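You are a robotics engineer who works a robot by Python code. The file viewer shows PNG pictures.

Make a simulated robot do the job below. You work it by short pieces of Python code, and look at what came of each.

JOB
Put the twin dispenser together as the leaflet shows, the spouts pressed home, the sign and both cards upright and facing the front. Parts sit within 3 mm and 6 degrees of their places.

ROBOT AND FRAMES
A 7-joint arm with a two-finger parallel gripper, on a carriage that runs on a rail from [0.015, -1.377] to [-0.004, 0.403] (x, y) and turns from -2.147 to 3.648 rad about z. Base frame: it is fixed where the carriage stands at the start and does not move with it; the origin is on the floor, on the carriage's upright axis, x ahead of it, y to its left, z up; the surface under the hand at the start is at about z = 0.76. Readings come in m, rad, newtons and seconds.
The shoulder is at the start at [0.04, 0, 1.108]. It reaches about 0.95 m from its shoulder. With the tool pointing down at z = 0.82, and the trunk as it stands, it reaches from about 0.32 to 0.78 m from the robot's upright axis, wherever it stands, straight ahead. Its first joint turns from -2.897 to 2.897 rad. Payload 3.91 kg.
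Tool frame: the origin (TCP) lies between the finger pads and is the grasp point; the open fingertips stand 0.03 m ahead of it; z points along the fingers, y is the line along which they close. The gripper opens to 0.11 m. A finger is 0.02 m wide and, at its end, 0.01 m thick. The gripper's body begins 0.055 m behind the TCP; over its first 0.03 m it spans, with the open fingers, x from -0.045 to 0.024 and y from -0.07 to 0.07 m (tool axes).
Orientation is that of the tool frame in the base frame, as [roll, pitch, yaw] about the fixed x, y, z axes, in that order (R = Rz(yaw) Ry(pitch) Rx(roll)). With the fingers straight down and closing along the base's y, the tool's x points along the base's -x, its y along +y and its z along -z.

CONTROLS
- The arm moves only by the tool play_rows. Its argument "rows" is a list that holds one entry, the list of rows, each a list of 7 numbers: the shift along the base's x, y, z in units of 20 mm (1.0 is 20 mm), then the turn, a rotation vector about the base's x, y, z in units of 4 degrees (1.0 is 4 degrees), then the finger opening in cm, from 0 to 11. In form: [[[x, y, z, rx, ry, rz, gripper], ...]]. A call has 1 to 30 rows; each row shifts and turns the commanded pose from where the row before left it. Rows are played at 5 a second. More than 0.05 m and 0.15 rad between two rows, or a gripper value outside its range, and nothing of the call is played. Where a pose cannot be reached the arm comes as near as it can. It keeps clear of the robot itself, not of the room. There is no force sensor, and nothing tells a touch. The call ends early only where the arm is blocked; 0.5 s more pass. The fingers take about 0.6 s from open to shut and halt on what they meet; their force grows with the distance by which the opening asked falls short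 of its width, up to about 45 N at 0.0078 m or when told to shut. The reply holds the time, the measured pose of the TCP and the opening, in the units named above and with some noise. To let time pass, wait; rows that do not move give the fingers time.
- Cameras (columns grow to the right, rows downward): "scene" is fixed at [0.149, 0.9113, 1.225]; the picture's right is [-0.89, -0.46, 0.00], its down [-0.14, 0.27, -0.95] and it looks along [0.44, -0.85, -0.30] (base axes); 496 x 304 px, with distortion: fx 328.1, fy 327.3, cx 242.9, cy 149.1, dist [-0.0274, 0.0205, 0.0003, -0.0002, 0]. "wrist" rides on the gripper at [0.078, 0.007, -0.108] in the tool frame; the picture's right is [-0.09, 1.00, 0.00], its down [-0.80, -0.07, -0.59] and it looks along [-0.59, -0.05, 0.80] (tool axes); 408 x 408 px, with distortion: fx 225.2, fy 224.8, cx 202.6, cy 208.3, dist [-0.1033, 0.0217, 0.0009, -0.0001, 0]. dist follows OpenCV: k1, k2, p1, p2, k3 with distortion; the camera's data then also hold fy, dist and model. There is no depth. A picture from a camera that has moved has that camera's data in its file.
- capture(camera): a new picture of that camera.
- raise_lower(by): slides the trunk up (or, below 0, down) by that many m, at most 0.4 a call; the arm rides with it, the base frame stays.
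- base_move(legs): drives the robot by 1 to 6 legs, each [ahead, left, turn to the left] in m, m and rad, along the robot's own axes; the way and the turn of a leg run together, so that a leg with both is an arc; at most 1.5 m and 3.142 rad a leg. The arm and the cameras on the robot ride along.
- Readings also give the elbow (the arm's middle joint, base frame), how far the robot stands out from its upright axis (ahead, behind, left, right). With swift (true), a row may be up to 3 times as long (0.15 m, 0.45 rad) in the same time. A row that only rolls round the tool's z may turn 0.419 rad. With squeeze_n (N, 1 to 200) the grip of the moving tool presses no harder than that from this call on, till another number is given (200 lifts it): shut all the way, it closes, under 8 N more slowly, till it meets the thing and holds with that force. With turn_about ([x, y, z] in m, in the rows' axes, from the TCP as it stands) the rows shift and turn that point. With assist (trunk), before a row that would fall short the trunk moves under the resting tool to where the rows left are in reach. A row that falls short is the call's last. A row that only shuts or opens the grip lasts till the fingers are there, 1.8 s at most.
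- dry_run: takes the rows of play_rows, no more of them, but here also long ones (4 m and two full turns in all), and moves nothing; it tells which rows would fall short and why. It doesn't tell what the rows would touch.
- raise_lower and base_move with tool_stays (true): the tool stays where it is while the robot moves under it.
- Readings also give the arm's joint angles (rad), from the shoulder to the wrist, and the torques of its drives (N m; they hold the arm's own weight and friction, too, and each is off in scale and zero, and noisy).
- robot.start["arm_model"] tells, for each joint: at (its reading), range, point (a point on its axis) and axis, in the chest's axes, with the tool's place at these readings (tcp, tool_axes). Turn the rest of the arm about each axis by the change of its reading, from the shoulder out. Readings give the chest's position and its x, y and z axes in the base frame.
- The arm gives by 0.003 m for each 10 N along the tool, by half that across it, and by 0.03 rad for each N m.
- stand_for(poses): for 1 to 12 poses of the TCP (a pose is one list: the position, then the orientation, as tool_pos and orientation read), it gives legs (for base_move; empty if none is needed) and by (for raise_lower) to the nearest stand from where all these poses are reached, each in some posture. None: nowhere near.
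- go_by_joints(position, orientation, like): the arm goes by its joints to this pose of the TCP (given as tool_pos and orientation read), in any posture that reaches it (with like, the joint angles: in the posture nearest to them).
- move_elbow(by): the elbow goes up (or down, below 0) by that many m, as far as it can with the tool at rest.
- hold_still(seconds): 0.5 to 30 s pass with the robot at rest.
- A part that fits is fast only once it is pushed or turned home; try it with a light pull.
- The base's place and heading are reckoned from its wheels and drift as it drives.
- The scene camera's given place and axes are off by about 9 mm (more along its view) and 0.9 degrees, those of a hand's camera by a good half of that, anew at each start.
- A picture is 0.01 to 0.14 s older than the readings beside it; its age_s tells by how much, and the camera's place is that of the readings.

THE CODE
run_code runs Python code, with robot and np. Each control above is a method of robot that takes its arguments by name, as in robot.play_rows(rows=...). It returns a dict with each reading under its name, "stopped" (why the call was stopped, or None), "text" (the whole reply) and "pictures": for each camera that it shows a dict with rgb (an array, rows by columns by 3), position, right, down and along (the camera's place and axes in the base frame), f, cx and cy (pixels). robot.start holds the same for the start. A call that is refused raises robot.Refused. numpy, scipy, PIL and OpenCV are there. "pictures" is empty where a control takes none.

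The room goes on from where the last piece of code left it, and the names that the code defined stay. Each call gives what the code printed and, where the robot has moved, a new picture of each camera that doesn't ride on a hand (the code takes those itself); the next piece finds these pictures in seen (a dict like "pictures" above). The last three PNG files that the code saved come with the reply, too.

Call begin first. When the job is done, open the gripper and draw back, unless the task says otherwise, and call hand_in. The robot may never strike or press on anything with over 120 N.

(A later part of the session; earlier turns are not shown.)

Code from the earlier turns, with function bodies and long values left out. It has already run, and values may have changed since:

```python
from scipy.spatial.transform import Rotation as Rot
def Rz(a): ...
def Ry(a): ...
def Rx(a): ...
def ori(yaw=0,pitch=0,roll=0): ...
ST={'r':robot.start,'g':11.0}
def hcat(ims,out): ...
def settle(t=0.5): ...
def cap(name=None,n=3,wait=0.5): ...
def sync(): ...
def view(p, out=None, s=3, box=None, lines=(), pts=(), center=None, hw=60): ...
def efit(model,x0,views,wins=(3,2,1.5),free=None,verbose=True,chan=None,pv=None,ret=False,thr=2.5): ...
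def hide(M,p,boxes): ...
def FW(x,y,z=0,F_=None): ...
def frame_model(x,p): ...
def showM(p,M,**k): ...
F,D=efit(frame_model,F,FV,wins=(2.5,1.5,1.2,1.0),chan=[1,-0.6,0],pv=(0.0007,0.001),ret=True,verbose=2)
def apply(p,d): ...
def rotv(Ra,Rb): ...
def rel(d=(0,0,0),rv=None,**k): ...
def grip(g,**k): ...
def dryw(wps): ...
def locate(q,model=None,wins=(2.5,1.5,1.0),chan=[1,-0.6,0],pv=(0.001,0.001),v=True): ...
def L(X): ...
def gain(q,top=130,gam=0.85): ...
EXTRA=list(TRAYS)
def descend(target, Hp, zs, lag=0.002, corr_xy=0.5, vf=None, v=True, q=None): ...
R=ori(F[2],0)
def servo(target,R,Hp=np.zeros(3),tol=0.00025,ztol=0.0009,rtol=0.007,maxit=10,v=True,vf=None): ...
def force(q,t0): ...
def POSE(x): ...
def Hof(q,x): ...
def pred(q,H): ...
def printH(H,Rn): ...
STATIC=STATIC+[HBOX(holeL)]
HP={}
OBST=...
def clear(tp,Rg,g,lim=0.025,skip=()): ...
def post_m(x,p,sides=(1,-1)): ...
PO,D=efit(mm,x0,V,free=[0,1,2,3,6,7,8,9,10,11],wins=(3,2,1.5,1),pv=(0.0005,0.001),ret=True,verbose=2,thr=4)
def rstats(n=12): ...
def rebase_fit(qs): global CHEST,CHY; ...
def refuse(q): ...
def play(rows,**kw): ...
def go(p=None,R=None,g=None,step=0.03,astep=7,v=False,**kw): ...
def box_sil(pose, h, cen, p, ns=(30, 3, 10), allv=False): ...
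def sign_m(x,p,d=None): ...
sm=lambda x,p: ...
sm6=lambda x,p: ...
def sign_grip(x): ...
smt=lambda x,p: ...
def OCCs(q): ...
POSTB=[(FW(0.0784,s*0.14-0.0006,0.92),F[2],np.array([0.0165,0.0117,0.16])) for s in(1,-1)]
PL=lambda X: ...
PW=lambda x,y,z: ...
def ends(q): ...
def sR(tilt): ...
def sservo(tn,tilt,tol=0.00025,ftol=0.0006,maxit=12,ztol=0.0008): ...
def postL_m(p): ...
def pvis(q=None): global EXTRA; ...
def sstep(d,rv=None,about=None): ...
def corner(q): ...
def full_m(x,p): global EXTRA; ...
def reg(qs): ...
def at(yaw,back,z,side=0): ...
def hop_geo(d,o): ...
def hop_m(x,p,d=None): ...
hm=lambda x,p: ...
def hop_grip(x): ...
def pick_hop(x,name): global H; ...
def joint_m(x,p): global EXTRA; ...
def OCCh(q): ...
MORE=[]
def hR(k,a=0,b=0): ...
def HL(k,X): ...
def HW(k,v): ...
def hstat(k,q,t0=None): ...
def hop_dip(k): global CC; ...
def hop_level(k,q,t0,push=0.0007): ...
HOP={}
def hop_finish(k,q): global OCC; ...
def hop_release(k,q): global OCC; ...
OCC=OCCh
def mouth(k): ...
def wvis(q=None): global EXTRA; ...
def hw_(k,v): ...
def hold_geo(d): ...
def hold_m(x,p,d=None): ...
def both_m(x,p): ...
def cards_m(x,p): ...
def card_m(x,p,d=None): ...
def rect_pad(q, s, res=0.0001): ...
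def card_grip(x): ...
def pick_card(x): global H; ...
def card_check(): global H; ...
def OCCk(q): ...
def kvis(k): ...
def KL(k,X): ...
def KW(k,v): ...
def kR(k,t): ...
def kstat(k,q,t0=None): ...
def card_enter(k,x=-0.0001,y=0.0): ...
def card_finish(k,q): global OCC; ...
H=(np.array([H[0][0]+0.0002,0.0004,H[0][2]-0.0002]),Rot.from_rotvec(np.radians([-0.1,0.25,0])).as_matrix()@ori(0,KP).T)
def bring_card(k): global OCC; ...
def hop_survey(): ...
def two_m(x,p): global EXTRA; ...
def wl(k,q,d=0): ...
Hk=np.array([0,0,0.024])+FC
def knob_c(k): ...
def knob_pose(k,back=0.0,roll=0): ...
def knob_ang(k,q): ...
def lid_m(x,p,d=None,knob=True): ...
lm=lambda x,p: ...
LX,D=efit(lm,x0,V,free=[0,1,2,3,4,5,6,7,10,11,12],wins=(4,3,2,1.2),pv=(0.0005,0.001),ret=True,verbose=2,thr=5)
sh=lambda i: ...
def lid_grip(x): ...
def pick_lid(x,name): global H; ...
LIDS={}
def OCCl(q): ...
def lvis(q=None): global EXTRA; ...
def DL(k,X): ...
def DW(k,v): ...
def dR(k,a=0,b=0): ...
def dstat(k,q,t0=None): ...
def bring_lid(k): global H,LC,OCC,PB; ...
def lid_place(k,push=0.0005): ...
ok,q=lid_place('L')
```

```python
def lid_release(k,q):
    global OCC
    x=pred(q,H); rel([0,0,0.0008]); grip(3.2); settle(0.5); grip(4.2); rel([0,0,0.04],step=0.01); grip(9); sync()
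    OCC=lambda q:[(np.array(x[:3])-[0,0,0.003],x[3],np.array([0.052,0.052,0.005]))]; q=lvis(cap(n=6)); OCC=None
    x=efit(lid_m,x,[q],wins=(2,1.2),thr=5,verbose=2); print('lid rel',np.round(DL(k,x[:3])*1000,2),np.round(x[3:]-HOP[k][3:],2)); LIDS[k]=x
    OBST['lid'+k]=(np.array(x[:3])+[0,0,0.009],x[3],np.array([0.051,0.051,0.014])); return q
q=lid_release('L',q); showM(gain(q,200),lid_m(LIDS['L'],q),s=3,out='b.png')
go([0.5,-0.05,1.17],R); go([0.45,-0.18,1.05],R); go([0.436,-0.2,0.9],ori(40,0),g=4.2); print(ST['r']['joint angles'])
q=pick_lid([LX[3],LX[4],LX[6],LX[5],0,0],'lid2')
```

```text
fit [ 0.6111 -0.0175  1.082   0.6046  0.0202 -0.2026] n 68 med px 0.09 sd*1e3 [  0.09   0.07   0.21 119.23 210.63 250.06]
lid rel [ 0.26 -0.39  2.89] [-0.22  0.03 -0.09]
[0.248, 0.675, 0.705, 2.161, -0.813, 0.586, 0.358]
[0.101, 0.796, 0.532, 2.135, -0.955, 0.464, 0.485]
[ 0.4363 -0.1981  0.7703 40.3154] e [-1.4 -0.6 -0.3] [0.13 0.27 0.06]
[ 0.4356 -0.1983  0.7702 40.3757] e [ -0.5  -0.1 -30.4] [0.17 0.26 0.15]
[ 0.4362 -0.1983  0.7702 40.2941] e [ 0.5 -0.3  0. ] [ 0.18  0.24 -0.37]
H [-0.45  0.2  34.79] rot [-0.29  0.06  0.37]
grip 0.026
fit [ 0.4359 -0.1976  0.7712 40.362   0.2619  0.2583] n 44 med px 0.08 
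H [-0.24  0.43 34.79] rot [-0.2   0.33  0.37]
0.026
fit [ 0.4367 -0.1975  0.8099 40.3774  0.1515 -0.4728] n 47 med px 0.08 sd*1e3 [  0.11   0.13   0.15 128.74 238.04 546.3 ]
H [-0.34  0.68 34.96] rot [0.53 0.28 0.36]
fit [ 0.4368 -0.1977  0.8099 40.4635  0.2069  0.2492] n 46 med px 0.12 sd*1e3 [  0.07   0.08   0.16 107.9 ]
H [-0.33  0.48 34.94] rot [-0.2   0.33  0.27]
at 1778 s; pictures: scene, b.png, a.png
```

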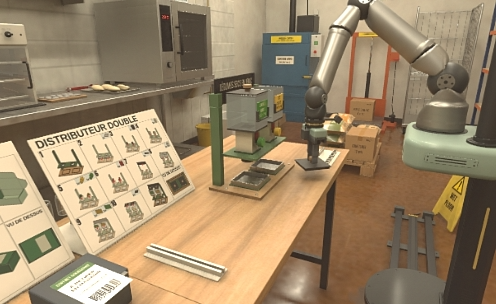

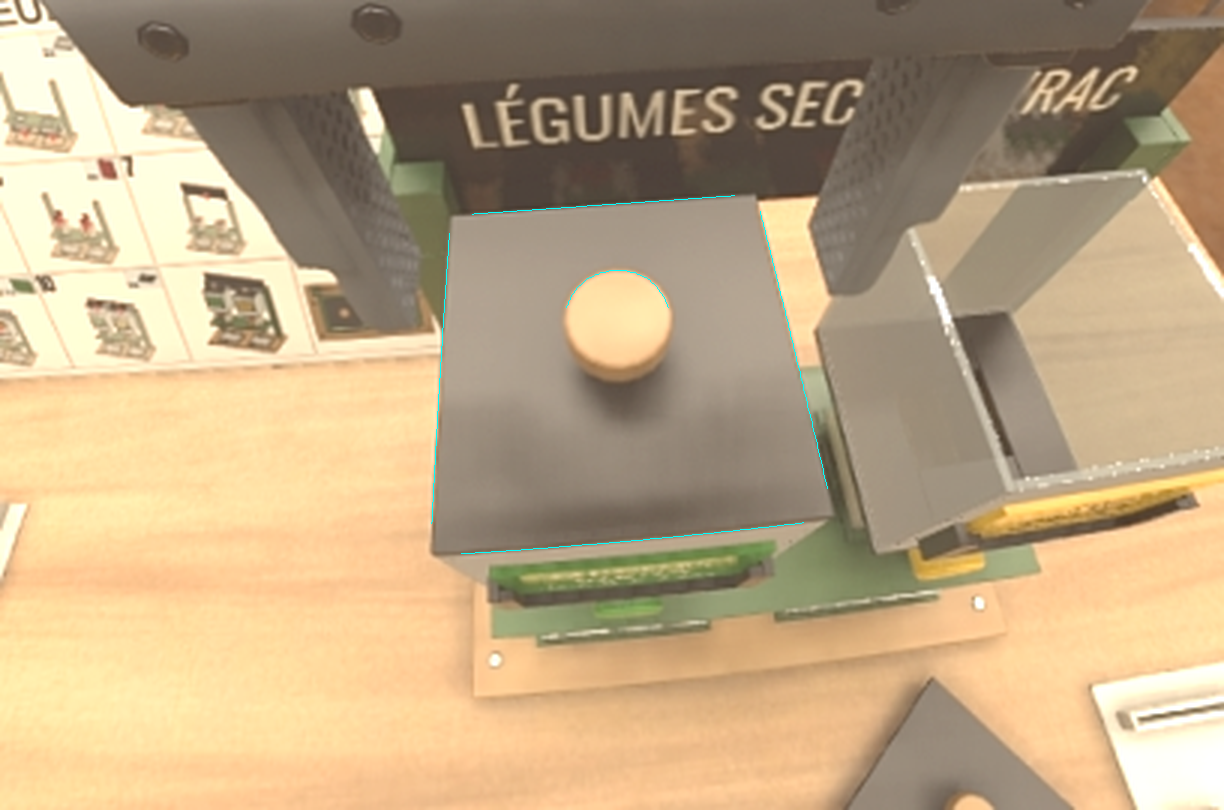

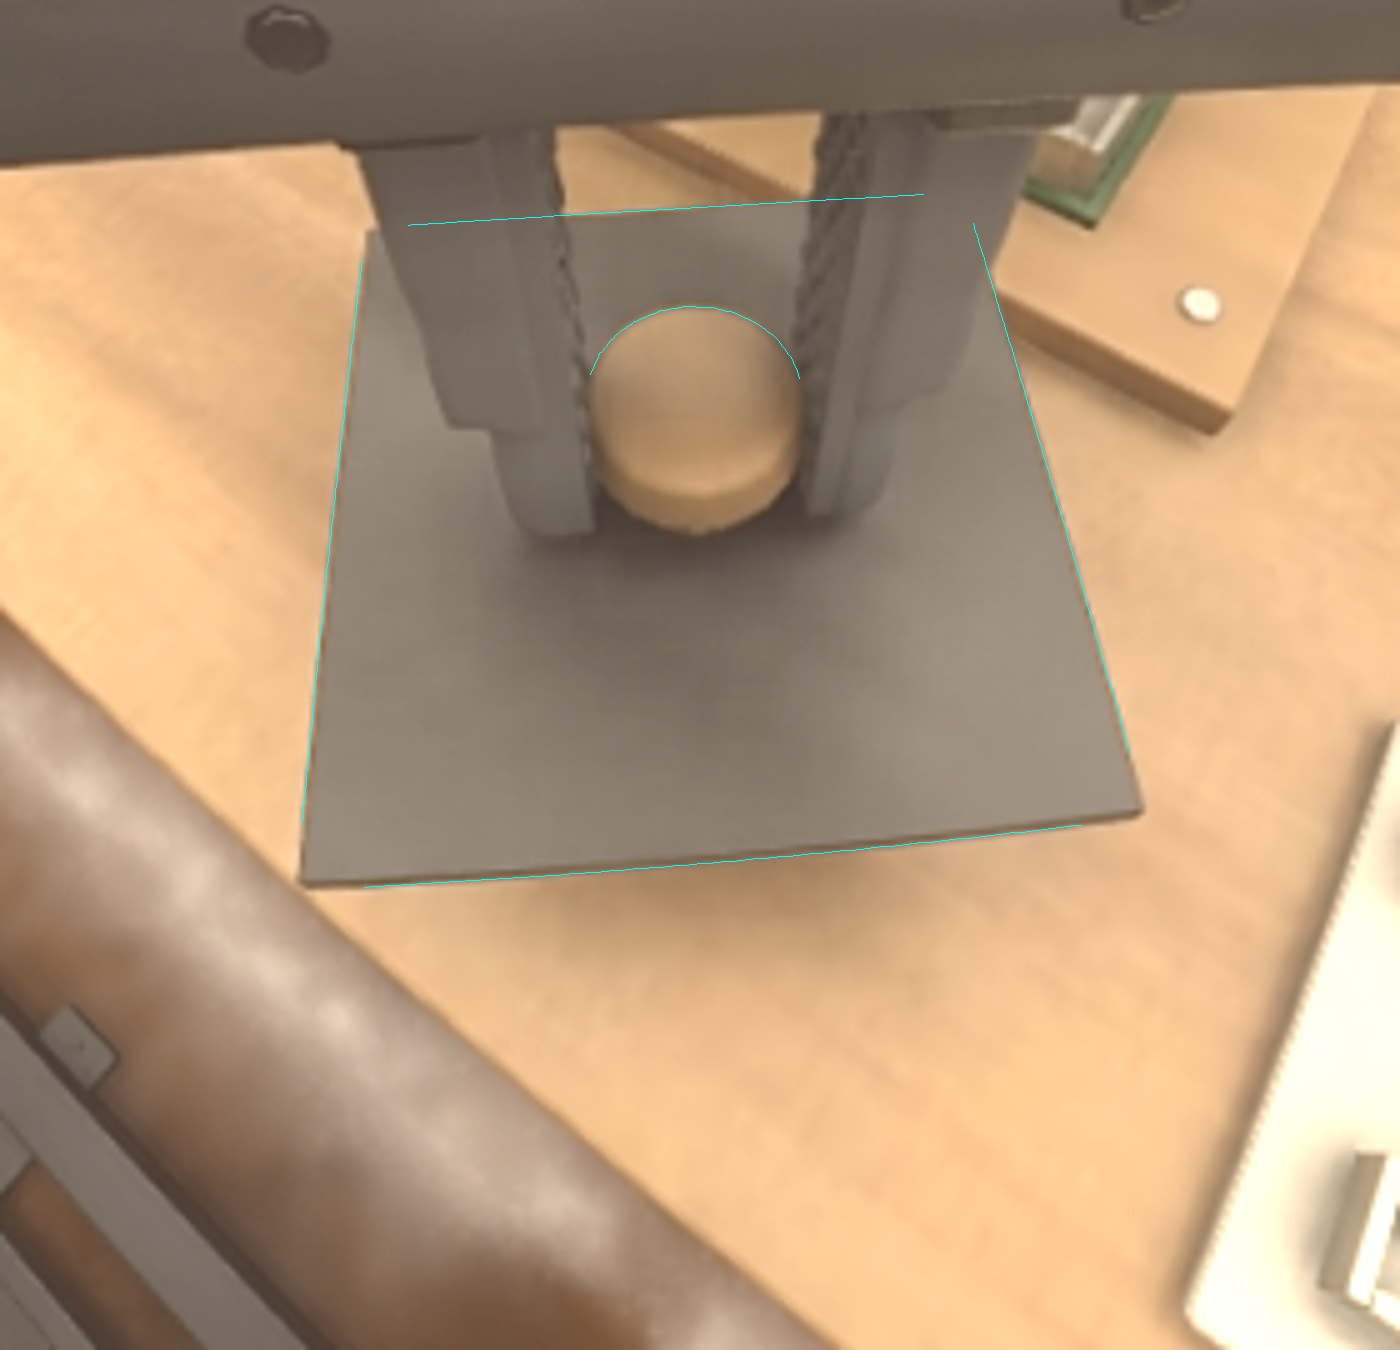

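```python
q=bring_lid('R'); ok,q=lid_place('R'); print(ok); showM(gain(q,200),q['M']+lid_m(pred(q,H),q),s=4,out='a.png')
```

```text
C [ 0.16  1.13 11.27] PB [ 0.25  1.03 11.46] raw [ 0.25  1.05 11.93] rot [-0.06 -0.3  -0.11] F None
fit [ 0.6134 -0.1646  1.1017  0.8224 -0.3026 -0.1637] n 47 med px 0.15 
H [-0.05  0.48 34.77] rot [0.   0.   0.14]
[0.157, 0.696, 0.796, 1.281, -0.494, 1.358, 0.595]
  servo 0 [ 0.2  -0.71 -7.12] [-0.03 -0.09  0.12]
  servo 6 [-0.73  0.    0.07] [-0.06 -0.08  0.11]
C [1.93 1.18 1.43] PB [1.9  1.04 5.47] raw [1.17 1.6  6.15] rot [ 2.6  -2.38 -0.06] F [-0. -0. -0.]
  down to 1.0791 at [-0.01 -0.48  0.19] lag 0.2 rot [ 0.06  0.16 -0.11] tq [  1.37 -20.78  -9.18]
  down to 1.0779 at [-0.32  0.3  -0.96] lag 0.2 rot [ 0.07  0.22 -0.09] tq [  1.17 -21.25  -9.02]
  down to 1.0767 at [-0.33  0.39 -2.06] lag 0.3 rot [ 0.02  0.22 -0.12] tq [  1.46 -21.1   -8.96]
C [ 0.88  1.6  -2.06] PB [0.86 1.46 1.84] raw [0.12 1.65 2.43] rot [ 2.56 -2.23 -0.06] F [ 0.4 -0.4  0.4]
C [-0.   -0.03 -2.29] PB [-0.14 -0.06  1.64] raw [-0.38  0.28  2.47] rot [ 2.6  -2.24  0.07] F [-0.4 -0.7  0.7]
C [ 0.43 -0.65 -2.61] PB [ 0.33 -0.73  1.4 ] raw [-0.93 -0.28  2.02] rot [ 2.63 -2.3   0.02] F [ 0.7 -0.1  1.1]
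C [ 0.12 -1.07 -3.21] PB [-0.05 -1.01  0.08] raw [-1.48 -0.48  0.54] rot [ 1.99 -2.08  0.15] F [1.2 0.1 0.9]
C [-0.05 -0.46 -2.34] PB [-0.31 -0.26 -0.07] raw [-1.58 -0.04  0.24] rot [ 1.48 -1.32  0.29] F [ 1.5 -0.2 -0.3]
C [-0.08 -0.69 -2.31] PB [-0.3  -0.48 -1.32] raw [-1.59 -0.2  -0.1 ] rot [ 0.57 -0.64  0.26] F [ 2.6  0.8 -0.6]
C [-0.26  0.2  -2.87] PB [-0.5   0.44 -2.47] raw [-2.56  0.17 -2.5 ] rot [ 0.26 -0.23  0.29] F [ 1.6  0.2 -0.4]
fit [ 0.6131 -0.1653  1.0874  1.3091 -0.2231  0.1594] n 47 med px 0.09 
H [-0.51  0.43 35.14] rot [0.   0.01 0.06]
  down to 1.0750 at [-0.29  0.33 -4.28] lag -0.3 rot [ 0.33 -0.14  0.29] tq [  1.22 -21.47  -8.44]
  down to 1.0735 at [-0.04 -0.59 -5.36] lag 0.1 rot [ 0.31 -0.13  0.23] tq [  1.43 -21.68  -9.18]
  down to 1.0722 at [-0.19  0.25 -6.65] lag 0.1 rot [ 0.32 -0.19  0.22] tq [  1.37 -21.37  -8.74]
  down to 1.0710 at [-0.09  0.2  -7.99] lag 0.0 rot [ 0.3  -0.14  0.21] tq [  1.09 -21.5   -8.59]
  down to 1.0698 at [-0.09  0.17 -8.13] lag 1.1 rot [ 0.16 -0.15  0.21] tq [  1.05 -19.94  -7.42]
C [ 0.08  0.02 -8.37] PB [-0.09  0.19 -8.13] raw [-1.82  0.3  -7.72] rot [ 0.16 -0.15  0.21] F [ 2.1 -0.1  3. ]
fit [ 0.6135 -0.1655  1.0818  1.2032 -0.0071  0.0522] n 47 med px 0.09 
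H [-0.41  0.46 35.09] rot [-0.    0.14  0.08]
True
at 1806 s; pictures: scene, a.png
```

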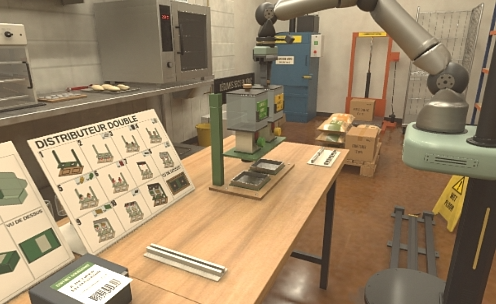

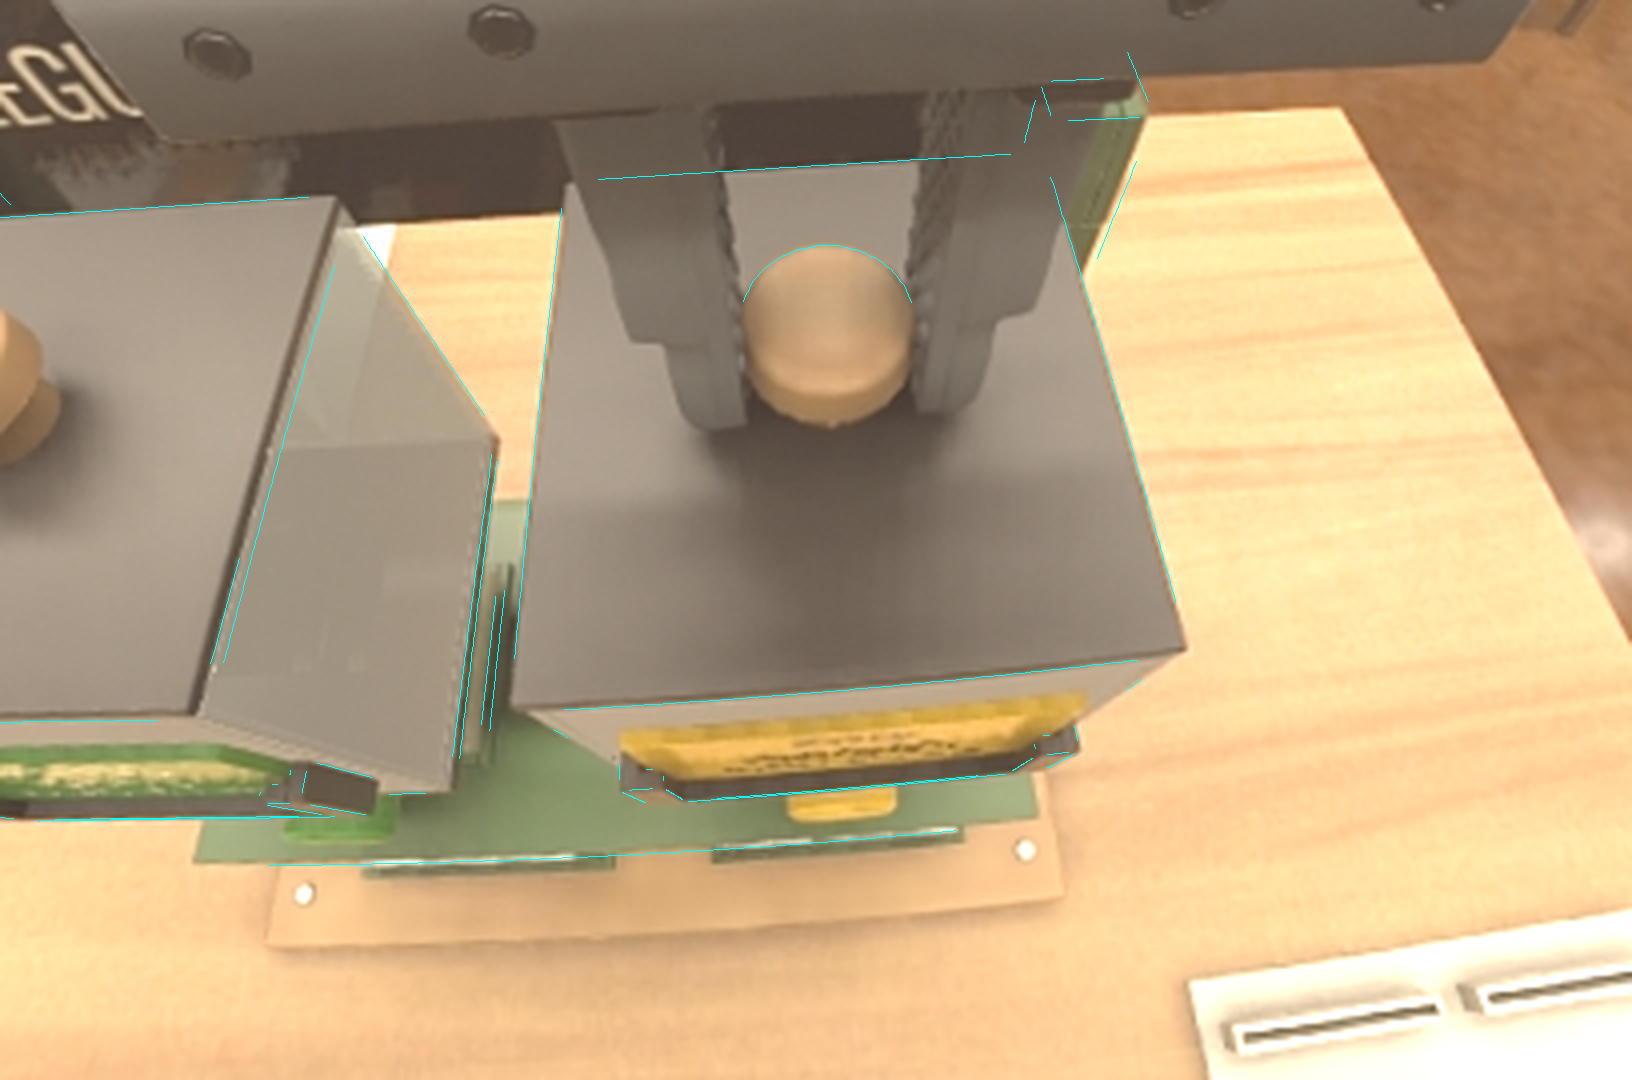

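```python
q=lid_release('R',q)
Q=[]
for p_,R_ in[(FW(-0.02,-0.075,1.16),R),(FW(-0.01,0,1.16),R),(FW(-0.02,0.075,1.16),R),(FW(-0.08,0.04,1.14),ori(F[2],10)),(FW(-0.10,0,1.10),ori(F[2],20)),(FW(-0.08,-0.05,1.14),ori(F[2],10))]:
    assert not clear(p_,R_,0.09,0.012),clear(p_,R_,0.09,0.012); go(p_,R_); Q.append(cap(n=5))
def fin_m(x,p):
    global EXTRA
    lb=[(np.array(v[:3])-[0,0,0.003],v[3],np.array([0.051,0.051,0.004])) for v in LIDS.values()]; kb=[(np.array(v[:3])+[0,0,0.011],v[3],np.array([0.015,0.015,0.012])) for v in LIDS.values()]
    EXTRA=STATIC+POSTB+[OBST['sign']]+MORE+lb+kb; M=frame_model(F,p)+hide(post_m(PO,p),p,[OBST['sign']]+MORE+lb+kb)
    for i,k in enumerate('LR'):
        c,Rr=POSE(HOP[k]); hb=[(c+Rr@np.array([-0.053,0,-0.052]),HOP[k][3],np.array([0.005,0.046,0.031]))]; cb=[(KW(k,[-0.002,0,-0.0025]),HOP[k][3],np.array([0.002,0.0405,0.028]))]; oth=[OBST['hop'+'RL'[i]]]
        xx=[*x[8*i:8*i+4],0,0]; M+=hide(hop_m(xx,p),p,hb+oth+lb)+hide(hold_m(xx,p),p,cb+oth+lb)+hide(lid_m([*x[8*i+4:8*i+8],0,0],p),p,[])
    return M
x,D=efit(fin_m,[*HOP['L'][:4],*LIDS['L'][:4],*HOP['R'][:4],*LIDS['R'][:4]],Q,wins=(2.5,1.5,1),pv=(0.0006,0.001),ret=True,verbose=2,thr=3); print(np.round(D*1000,2))
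for i,k in enumerate('LR'):
    y=0.075 if k=='L' else -0.075
    print(k,'hopper',np.round((L(x[8*i:8*i+3])-[0,y,1.078])*1000,2),round(x[8*i+3]-F[2],2),'lid',np.round((L(x[8*i+4:8*i+7])-[0,y,1.081])*1000,2),round(x[8*i+7]-F[2],2))
view(Q[4],s=4,out='a.png'); showM(gain(apply(Q[1],D[1]),200),fin_m(x,Q[1]),s=4,out='b.png'); print(ST['r']['joint angles'])
```

```text
fit [ 0.6136 -0.1655  1.0812  1.2217  0.0823  0.0978] n 68 med px 0.09 sd*1e3 [  0.09   0.07   0.2  116.32 207.52 247.82]
lid rel [0.04 0.12 2.15] [0.14 0.08 0.2 ]
fit [ 0.6105 -0.017   1.079   0.7534  0.6108 -0.0172  1.0824  0.7567  0.6123 -0.166   1.079   0.913   0.6125 -0.1658  1.0823  0.9545] n 1929 med px 0.17 sd*1e3 [ 0.09  0.09  0.17 45.09  0.11  0.1   0.15 76.84  0.1   0.1   0.17 45.09  0.11  0.1   0.15 77.04]
[[ 0.17 -0.04 -0.18 -0.29 -0.4  -0.32]
 [-0.46  0.67  1.22 -0.23 -0.36 -0.  ]
 [ 0.49 -0.28  0.36 -0.14 -0.41  0.5 ]
 [ 0.51 -0.27 -0.14  0.21 -1.03 -0.5 ]
 [ 0.24 -0.13  0.63  0.3  -0.44 -0.44]
 [-0.15 -0.5  -0.45  1.14 -0.8   0.16]]
L hopper [-0.28 -1.04  1.04] -0.03 lid [ 0.   -1.19  1.39] -0.03
R hopper [-0.47 -0.01  0.98] 0.13 lid [-0.35  0.2   1.34] 0.17
[0.225, 0.412, 0.829, 1.705, -0.452, 1.033, 0.731]
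at 1821 s; pictures: scene, a.png, b.png
```

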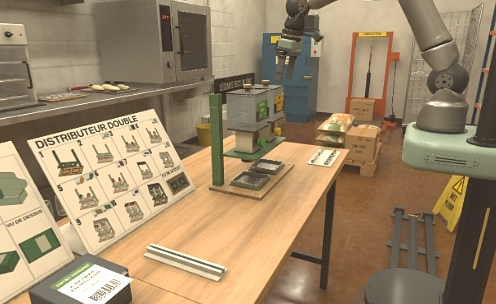

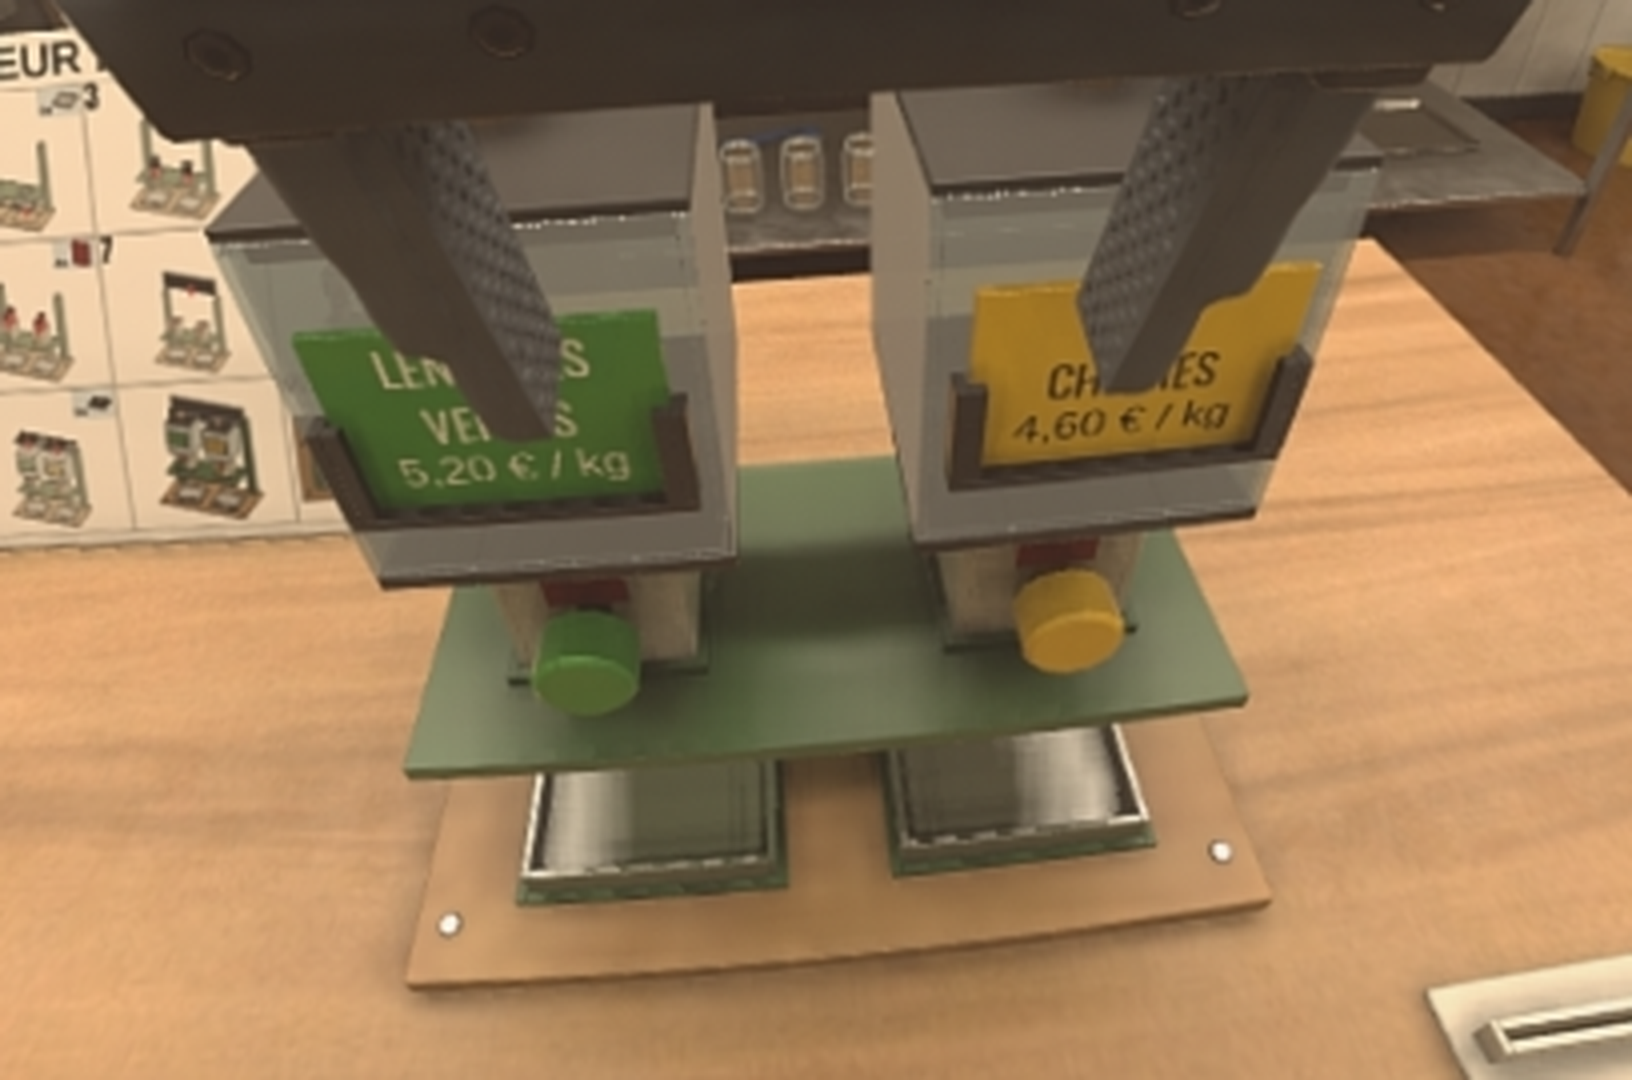

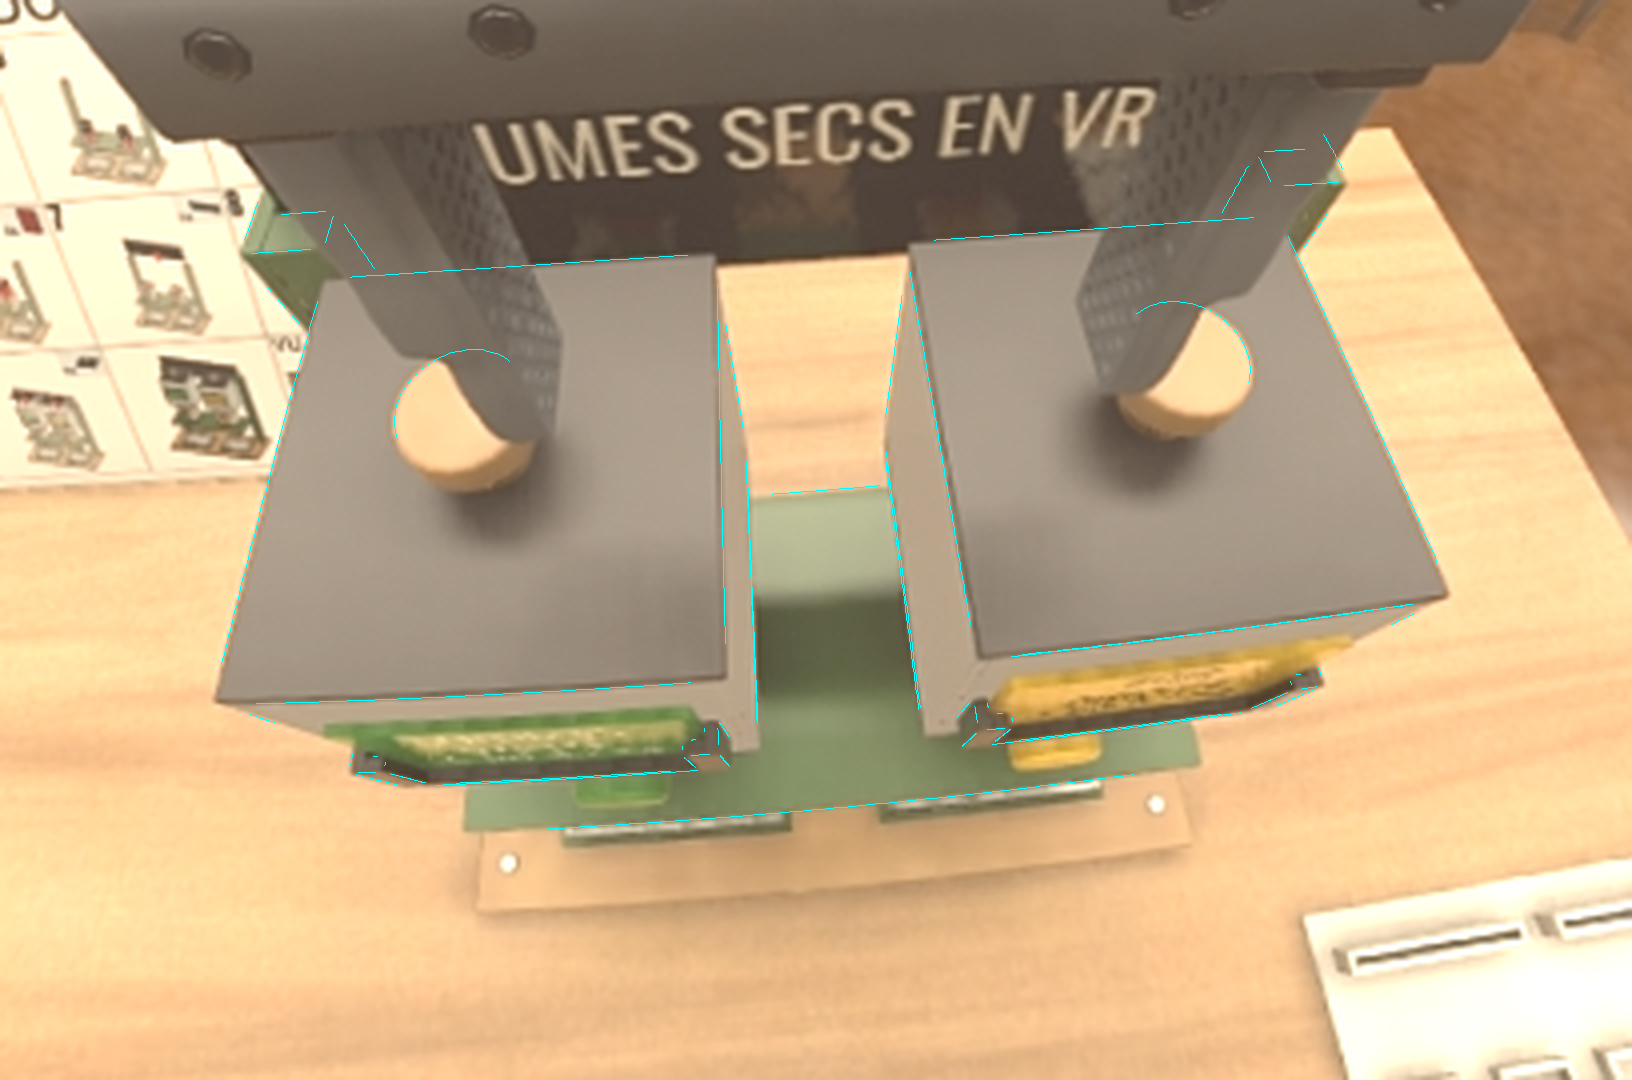

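```python
import linecache,re
ks=[k for k in linecache.cache if re.match(r'code\d+$',str(k))]; ks.sort(key=lambda s:int(s[4:])); print(len(ks),ks[:3],ks[-1])
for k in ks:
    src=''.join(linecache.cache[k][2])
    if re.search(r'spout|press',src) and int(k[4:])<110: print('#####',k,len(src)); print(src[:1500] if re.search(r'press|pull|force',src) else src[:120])
```

```text
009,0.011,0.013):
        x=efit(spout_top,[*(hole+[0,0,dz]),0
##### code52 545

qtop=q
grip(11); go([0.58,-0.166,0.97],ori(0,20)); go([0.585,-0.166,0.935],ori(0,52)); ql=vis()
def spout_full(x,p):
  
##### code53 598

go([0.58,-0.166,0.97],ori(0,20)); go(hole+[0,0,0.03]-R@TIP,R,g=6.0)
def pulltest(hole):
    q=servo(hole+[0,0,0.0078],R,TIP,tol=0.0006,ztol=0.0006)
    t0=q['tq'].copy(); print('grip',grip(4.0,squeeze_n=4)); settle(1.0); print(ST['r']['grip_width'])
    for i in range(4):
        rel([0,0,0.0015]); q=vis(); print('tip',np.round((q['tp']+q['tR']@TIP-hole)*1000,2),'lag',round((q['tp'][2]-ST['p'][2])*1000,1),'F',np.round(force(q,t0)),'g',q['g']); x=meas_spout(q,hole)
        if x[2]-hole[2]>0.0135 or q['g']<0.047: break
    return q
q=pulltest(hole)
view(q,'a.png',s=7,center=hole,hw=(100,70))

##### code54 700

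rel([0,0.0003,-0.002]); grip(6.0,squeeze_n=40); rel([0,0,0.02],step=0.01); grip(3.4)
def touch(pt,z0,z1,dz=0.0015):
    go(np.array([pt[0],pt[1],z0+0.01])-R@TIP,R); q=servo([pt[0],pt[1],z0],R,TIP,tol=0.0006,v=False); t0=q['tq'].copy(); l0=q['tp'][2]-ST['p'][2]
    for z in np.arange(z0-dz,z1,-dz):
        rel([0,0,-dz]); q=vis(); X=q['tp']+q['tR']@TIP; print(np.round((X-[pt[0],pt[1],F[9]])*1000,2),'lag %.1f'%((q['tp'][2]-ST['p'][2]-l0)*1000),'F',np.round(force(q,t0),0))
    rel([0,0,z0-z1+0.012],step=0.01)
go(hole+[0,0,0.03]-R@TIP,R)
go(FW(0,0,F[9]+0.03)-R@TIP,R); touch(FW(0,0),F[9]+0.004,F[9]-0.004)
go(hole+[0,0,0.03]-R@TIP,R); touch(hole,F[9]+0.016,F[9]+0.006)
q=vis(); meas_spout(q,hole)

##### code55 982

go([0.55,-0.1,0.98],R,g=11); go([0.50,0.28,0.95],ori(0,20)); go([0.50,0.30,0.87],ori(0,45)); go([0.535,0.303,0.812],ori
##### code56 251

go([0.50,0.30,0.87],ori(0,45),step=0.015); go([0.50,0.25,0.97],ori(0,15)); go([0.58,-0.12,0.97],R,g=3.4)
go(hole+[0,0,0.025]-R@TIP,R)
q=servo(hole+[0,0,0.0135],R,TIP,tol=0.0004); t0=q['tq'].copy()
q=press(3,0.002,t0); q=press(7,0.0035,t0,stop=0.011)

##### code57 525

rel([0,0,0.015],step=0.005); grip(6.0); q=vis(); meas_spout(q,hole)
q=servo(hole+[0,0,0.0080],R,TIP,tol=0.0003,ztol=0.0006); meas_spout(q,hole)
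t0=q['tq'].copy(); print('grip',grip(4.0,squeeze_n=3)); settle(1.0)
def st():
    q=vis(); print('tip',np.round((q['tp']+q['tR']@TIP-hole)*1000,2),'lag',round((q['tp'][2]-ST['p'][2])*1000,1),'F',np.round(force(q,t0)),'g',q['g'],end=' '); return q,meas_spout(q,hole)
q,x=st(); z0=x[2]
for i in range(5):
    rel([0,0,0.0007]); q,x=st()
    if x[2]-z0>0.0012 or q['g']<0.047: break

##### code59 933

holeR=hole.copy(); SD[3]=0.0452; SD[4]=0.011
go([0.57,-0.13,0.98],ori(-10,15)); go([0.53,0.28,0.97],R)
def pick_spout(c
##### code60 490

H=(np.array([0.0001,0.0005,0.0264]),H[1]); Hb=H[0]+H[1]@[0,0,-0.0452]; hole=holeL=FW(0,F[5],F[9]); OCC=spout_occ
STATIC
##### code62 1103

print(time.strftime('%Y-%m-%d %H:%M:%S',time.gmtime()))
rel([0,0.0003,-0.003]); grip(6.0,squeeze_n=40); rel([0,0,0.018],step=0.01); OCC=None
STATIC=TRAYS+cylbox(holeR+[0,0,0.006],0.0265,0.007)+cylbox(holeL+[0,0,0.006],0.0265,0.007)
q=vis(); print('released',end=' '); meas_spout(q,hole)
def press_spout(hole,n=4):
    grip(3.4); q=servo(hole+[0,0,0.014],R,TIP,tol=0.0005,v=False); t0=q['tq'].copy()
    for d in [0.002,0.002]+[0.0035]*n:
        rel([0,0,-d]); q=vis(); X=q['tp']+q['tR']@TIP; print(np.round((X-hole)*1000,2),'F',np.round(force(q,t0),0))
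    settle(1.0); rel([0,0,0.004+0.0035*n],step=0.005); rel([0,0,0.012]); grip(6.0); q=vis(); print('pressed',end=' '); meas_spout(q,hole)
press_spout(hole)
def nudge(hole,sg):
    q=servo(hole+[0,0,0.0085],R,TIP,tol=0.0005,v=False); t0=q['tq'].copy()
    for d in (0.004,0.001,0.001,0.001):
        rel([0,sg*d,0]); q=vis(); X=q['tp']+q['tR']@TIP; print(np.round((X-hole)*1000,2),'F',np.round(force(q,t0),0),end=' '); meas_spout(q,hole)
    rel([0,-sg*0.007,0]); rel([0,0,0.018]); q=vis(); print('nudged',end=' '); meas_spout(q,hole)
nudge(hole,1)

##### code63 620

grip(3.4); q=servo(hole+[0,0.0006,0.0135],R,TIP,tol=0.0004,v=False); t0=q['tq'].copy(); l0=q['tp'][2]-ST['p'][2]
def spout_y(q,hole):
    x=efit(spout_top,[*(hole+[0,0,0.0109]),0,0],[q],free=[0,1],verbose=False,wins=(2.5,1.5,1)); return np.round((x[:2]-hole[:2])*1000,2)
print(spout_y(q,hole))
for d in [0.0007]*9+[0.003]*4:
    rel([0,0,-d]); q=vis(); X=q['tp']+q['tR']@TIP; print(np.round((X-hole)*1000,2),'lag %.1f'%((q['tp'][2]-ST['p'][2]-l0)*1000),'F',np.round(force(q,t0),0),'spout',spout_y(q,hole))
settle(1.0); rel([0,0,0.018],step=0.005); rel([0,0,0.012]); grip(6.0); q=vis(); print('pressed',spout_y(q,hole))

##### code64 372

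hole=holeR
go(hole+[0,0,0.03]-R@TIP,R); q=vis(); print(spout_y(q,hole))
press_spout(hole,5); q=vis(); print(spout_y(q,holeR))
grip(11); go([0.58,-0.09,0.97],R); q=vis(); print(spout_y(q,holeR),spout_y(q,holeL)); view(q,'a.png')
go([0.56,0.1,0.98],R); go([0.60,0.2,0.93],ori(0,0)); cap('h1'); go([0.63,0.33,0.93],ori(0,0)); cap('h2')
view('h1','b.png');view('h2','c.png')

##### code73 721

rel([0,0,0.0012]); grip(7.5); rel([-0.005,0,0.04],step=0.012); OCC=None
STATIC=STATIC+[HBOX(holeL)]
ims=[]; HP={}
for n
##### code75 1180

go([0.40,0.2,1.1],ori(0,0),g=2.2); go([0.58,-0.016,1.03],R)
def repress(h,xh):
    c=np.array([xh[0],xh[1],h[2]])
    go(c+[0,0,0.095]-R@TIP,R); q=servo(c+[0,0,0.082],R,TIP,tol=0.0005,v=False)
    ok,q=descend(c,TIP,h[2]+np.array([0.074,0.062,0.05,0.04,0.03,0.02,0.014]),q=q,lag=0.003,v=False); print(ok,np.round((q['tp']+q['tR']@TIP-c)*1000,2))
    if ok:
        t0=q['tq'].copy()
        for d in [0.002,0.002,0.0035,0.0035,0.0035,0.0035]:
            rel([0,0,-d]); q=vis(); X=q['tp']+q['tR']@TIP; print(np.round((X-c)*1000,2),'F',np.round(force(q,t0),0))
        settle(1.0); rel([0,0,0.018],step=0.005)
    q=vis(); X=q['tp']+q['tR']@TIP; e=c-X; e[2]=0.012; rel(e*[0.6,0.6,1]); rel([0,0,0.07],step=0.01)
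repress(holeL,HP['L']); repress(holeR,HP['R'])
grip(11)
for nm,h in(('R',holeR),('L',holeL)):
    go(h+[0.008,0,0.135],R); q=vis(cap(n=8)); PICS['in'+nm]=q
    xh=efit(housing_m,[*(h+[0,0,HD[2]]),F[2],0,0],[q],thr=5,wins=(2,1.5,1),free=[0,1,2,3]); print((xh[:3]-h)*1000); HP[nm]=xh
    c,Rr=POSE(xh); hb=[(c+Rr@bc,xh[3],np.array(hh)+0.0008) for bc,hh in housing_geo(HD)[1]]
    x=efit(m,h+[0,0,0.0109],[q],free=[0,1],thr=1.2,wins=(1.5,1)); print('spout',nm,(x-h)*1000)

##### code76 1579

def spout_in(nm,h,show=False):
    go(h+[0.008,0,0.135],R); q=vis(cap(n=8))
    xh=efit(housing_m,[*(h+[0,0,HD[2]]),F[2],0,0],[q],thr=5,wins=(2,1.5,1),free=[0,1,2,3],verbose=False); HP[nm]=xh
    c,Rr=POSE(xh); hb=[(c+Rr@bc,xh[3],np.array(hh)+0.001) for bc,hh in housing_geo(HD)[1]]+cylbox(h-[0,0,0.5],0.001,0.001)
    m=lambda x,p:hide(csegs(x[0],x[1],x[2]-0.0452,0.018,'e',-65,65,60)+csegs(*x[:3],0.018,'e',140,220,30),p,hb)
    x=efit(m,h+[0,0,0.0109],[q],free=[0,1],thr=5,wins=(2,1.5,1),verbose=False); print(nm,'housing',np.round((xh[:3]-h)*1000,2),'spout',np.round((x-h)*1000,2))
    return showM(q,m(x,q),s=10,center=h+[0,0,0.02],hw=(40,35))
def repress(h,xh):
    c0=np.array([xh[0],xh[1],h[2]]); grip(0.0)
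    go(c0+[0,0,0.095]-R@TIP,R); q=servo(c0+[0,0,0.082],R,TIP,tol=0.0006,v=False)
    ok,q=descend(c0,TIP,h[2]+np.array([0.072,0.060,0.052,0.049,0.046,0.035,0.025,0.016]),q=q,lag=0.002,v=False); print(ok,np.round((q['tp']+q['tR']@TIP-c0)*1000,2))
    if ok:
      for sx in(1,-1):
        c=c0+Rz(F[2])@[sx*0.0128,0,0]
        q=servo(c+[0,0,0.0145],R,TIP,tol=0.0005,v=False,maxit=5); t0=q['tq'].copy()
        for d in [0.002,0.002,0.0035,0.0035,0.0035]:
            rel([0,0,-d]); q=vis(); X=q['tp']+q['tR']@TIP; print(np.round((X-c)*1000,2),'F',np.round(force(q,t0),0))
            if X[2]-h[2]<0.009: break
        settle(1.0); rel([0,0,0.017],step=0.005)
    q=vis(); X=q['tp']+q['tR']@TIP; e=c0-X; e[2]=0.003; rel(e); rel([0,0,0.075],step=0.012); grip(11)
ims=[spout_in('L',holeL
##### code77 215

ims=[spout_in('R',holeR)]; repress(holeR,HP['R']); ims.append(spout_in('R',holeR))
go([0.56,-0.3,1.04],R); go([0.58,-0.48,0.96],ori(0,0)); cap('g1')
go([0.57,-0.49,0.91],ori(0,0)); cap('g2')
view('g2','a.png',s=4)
at 1821 s; pictures: none, as the robot has not moved
```

```python
pL,Rg=knob_pose('L',0.025); pR,_=knob_pose('R',0.025)
W=[([0.49,-0.06,1.08],ori(0,25)),(pL+[-0.015,0,0.05],Rg),(pL,Rg),(pL+[-0.02,0,0.01],Rg),(pR+[-0.02,0,0.01],Rg),(pR,Rg)]; print(dryw(W))
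go(*W[0],g=7); go(*W[1]); sync(); go(*W[2],step=0.015); qL=cap('knobL1',n=8); print(ST['r']['joint angles']); go(*W[3]); go(*W[4]); go(*W[5],step=0.015); qR=cap('knobR1',n=8); print(ST['r']['joint angles'])
a,b=knob_ang('L',qL),knob_ang('R',qR); hcat([a,b],'a.png')
hcat([view(gain(q_,400),s=8,center=HP[k][:3]+[-0.03,0,-0.012],hw=(50,30)) for k,q_ in(('L',qL),('R',qR))],'b.png')
```

```text
every row is in reach
[-0.529, 0.745, 0.349, 2.059, -2.089, 0.92, 2.604]
[-0.164, 0.651, 0.387, 2.353, -2.491, 0.935, 2.784]
L centre [0.   0.66] r 15.49 {8: (0.067, -13.3), 10: (0.072, -14.1), 12: (0.24, 14.9), 14: (0.006, -2.2), 16: (0.036, -1.1), 18: (0.03, -0.7), 20: (0.014, -1.4)}
R centre [0.62 1.71] r 14.93 {8: (0.052, -19.9), 10: (0.09, -14.5), 12: (0.214, 4.0), 14: (0.095, 0.4), 16: (0.042, -3.9), 18: (0.075, 9.6), 20: (0.032, 6.0)}
at 1830 s; pictures: scene, a.png, b.png
```

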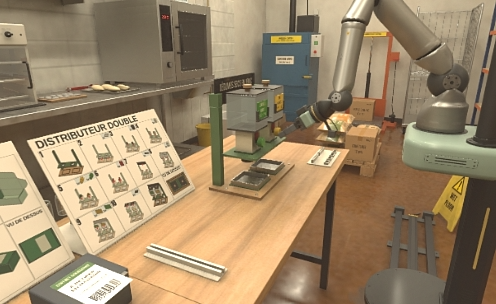

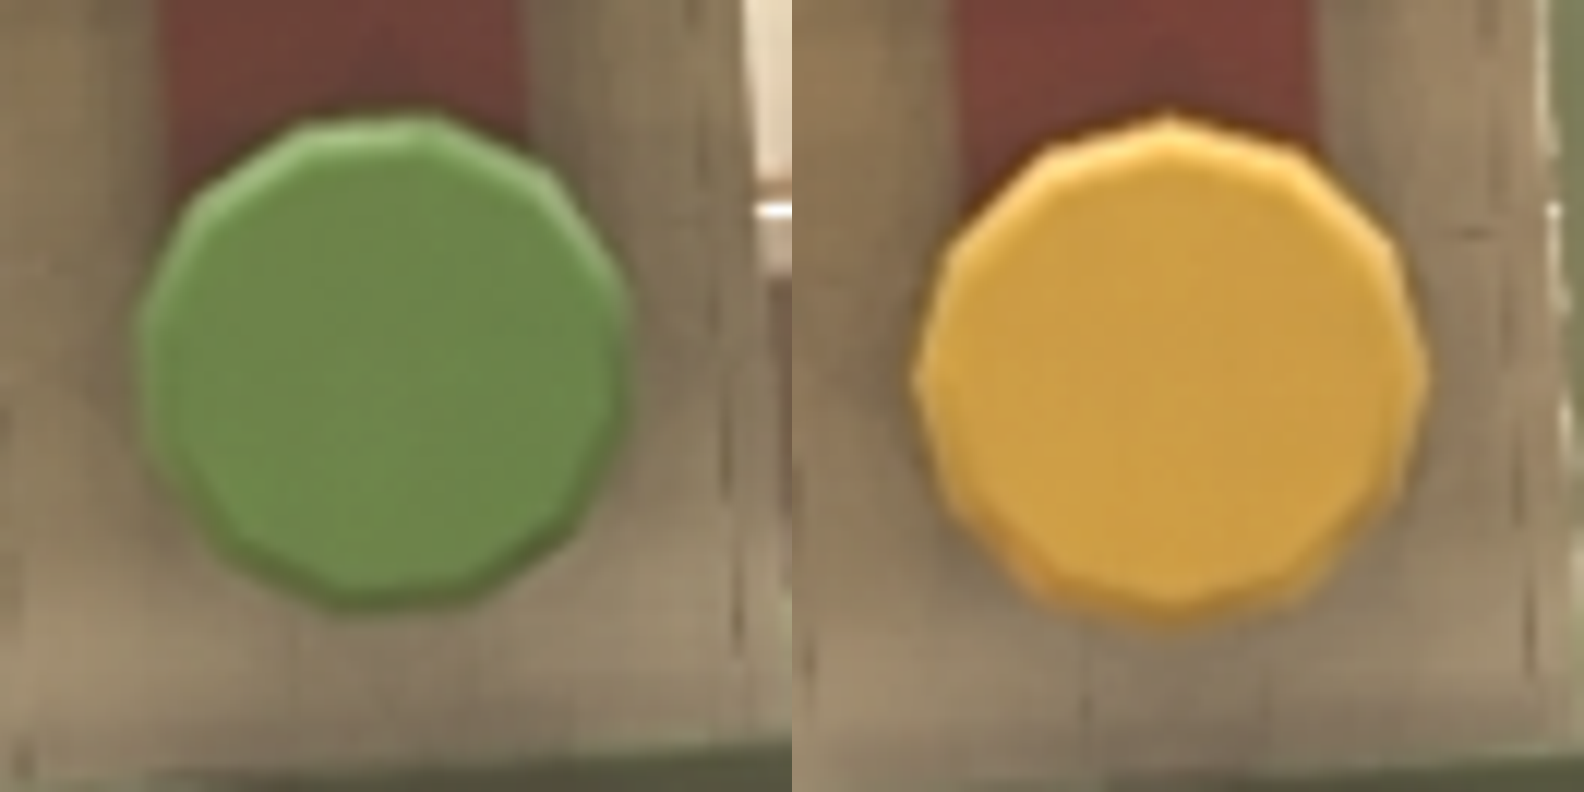

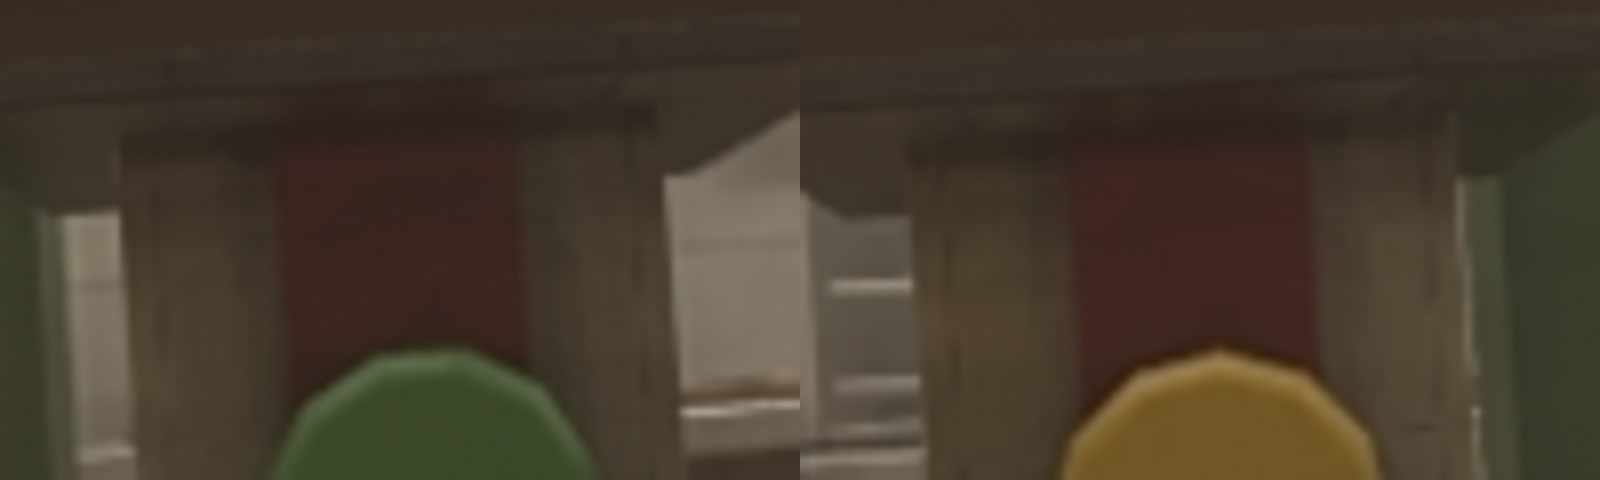

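```python
def set_knob(k,r0,r1):
    p0,R0_=knob_pose(k,0.025,r0); p1,_=knob_pose(k,0,r0); p2,R2=knob_pose(k,0,r1)
    print(clear(p2,R2,0.045,0.02,skip=['knob'+k]),dryw([(p0+[-0.02,0,0.01],R0_),(p0,R0_),(p1,R0_),(p2,R2)]))
    go(p0+[-0.02,0,0.01],R0_,g=4.5); go(p0,R0_,step=0.012); go(p1,R0_,step=0.008)
    q=servo(knob_c(k)+[0,0,0.0005],R0_,Hk,tol=0.0005,vf=lambda:cap(),maxit=4)
    print('grip',grip(0,squeeze_n=6)); settle(0.6); q0=cap(); c0=ST['p']+ST['R']@Hk; ax=Rz(F[2])@[1,0,0]; n=int(np.ceil(abs(r1-r0)/2.5))
    for i in range(n):
        Rn=Rot.from_rotvec(ax*np.radians((r1-r0)/n)).as_matrix()@ST['R']; go(c0-Rn@Hk,Rn)
    q=cap(); print('g',q['g'],'rolled',np.round(np.degrees(rotv(q['tR'],q0['tR'])),1),np.round((q['tp']+q['tR']@Hk-q0['tp']-q0['tR']@Hk)*1000,1))
    grip(3.6); settle(0.6); grip(4.5); rel([-0.025,0,0],step=0.008); go(*knob_pose(k,0.025,0),g=7); q=cap(n=8); return knob_ang(k,q)
go(pR+[-0.02,0,0.01]); a=set_knob('L',0,-15); settle(10); b=knob_ang('L',cap(n=8)); hcat([a,b],'a.png')
```

```text
[(9, 'tips', 'hL'), (16, 'tips', 'shelf'), (18, 'fing', 'hopL'), (19, 'tips', 'hopL')] every row is in reach
  servo 0 [ 0.42 -1.52  2.06] [ 0.11 -0.02  0.41]
  servo 4 [-0.94 -0.04 -0.05] [ 0.16  0.05 -0.1 ]
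grip 0.0302
g 0.0302 rolled [-14.9  -0.3  -0. ] [-0.4  0.   0.3]
L centre [0.15 0.64] r 15.47 {8: (0.117, -12.9), 10: (0.075, -14.3), 12: (0.153, -0.8), 14: (0.054, 6.2), 16: (0.029, 1.0), 18: (0.012, -6.3), 20: (0.034, -7.5)}
L centre [0.44 0.62] r 15.5 {8: (0.128, -13.4), 10: (0.087, -14.5), 12: (0.142, -1.6), 14: (0.081, 7.8), 16: (0.027, 4.3), 18: (0.023, -9.1), 20: (0.051, -6.8)}
at 1862 s; pictures: scene, a.png
```

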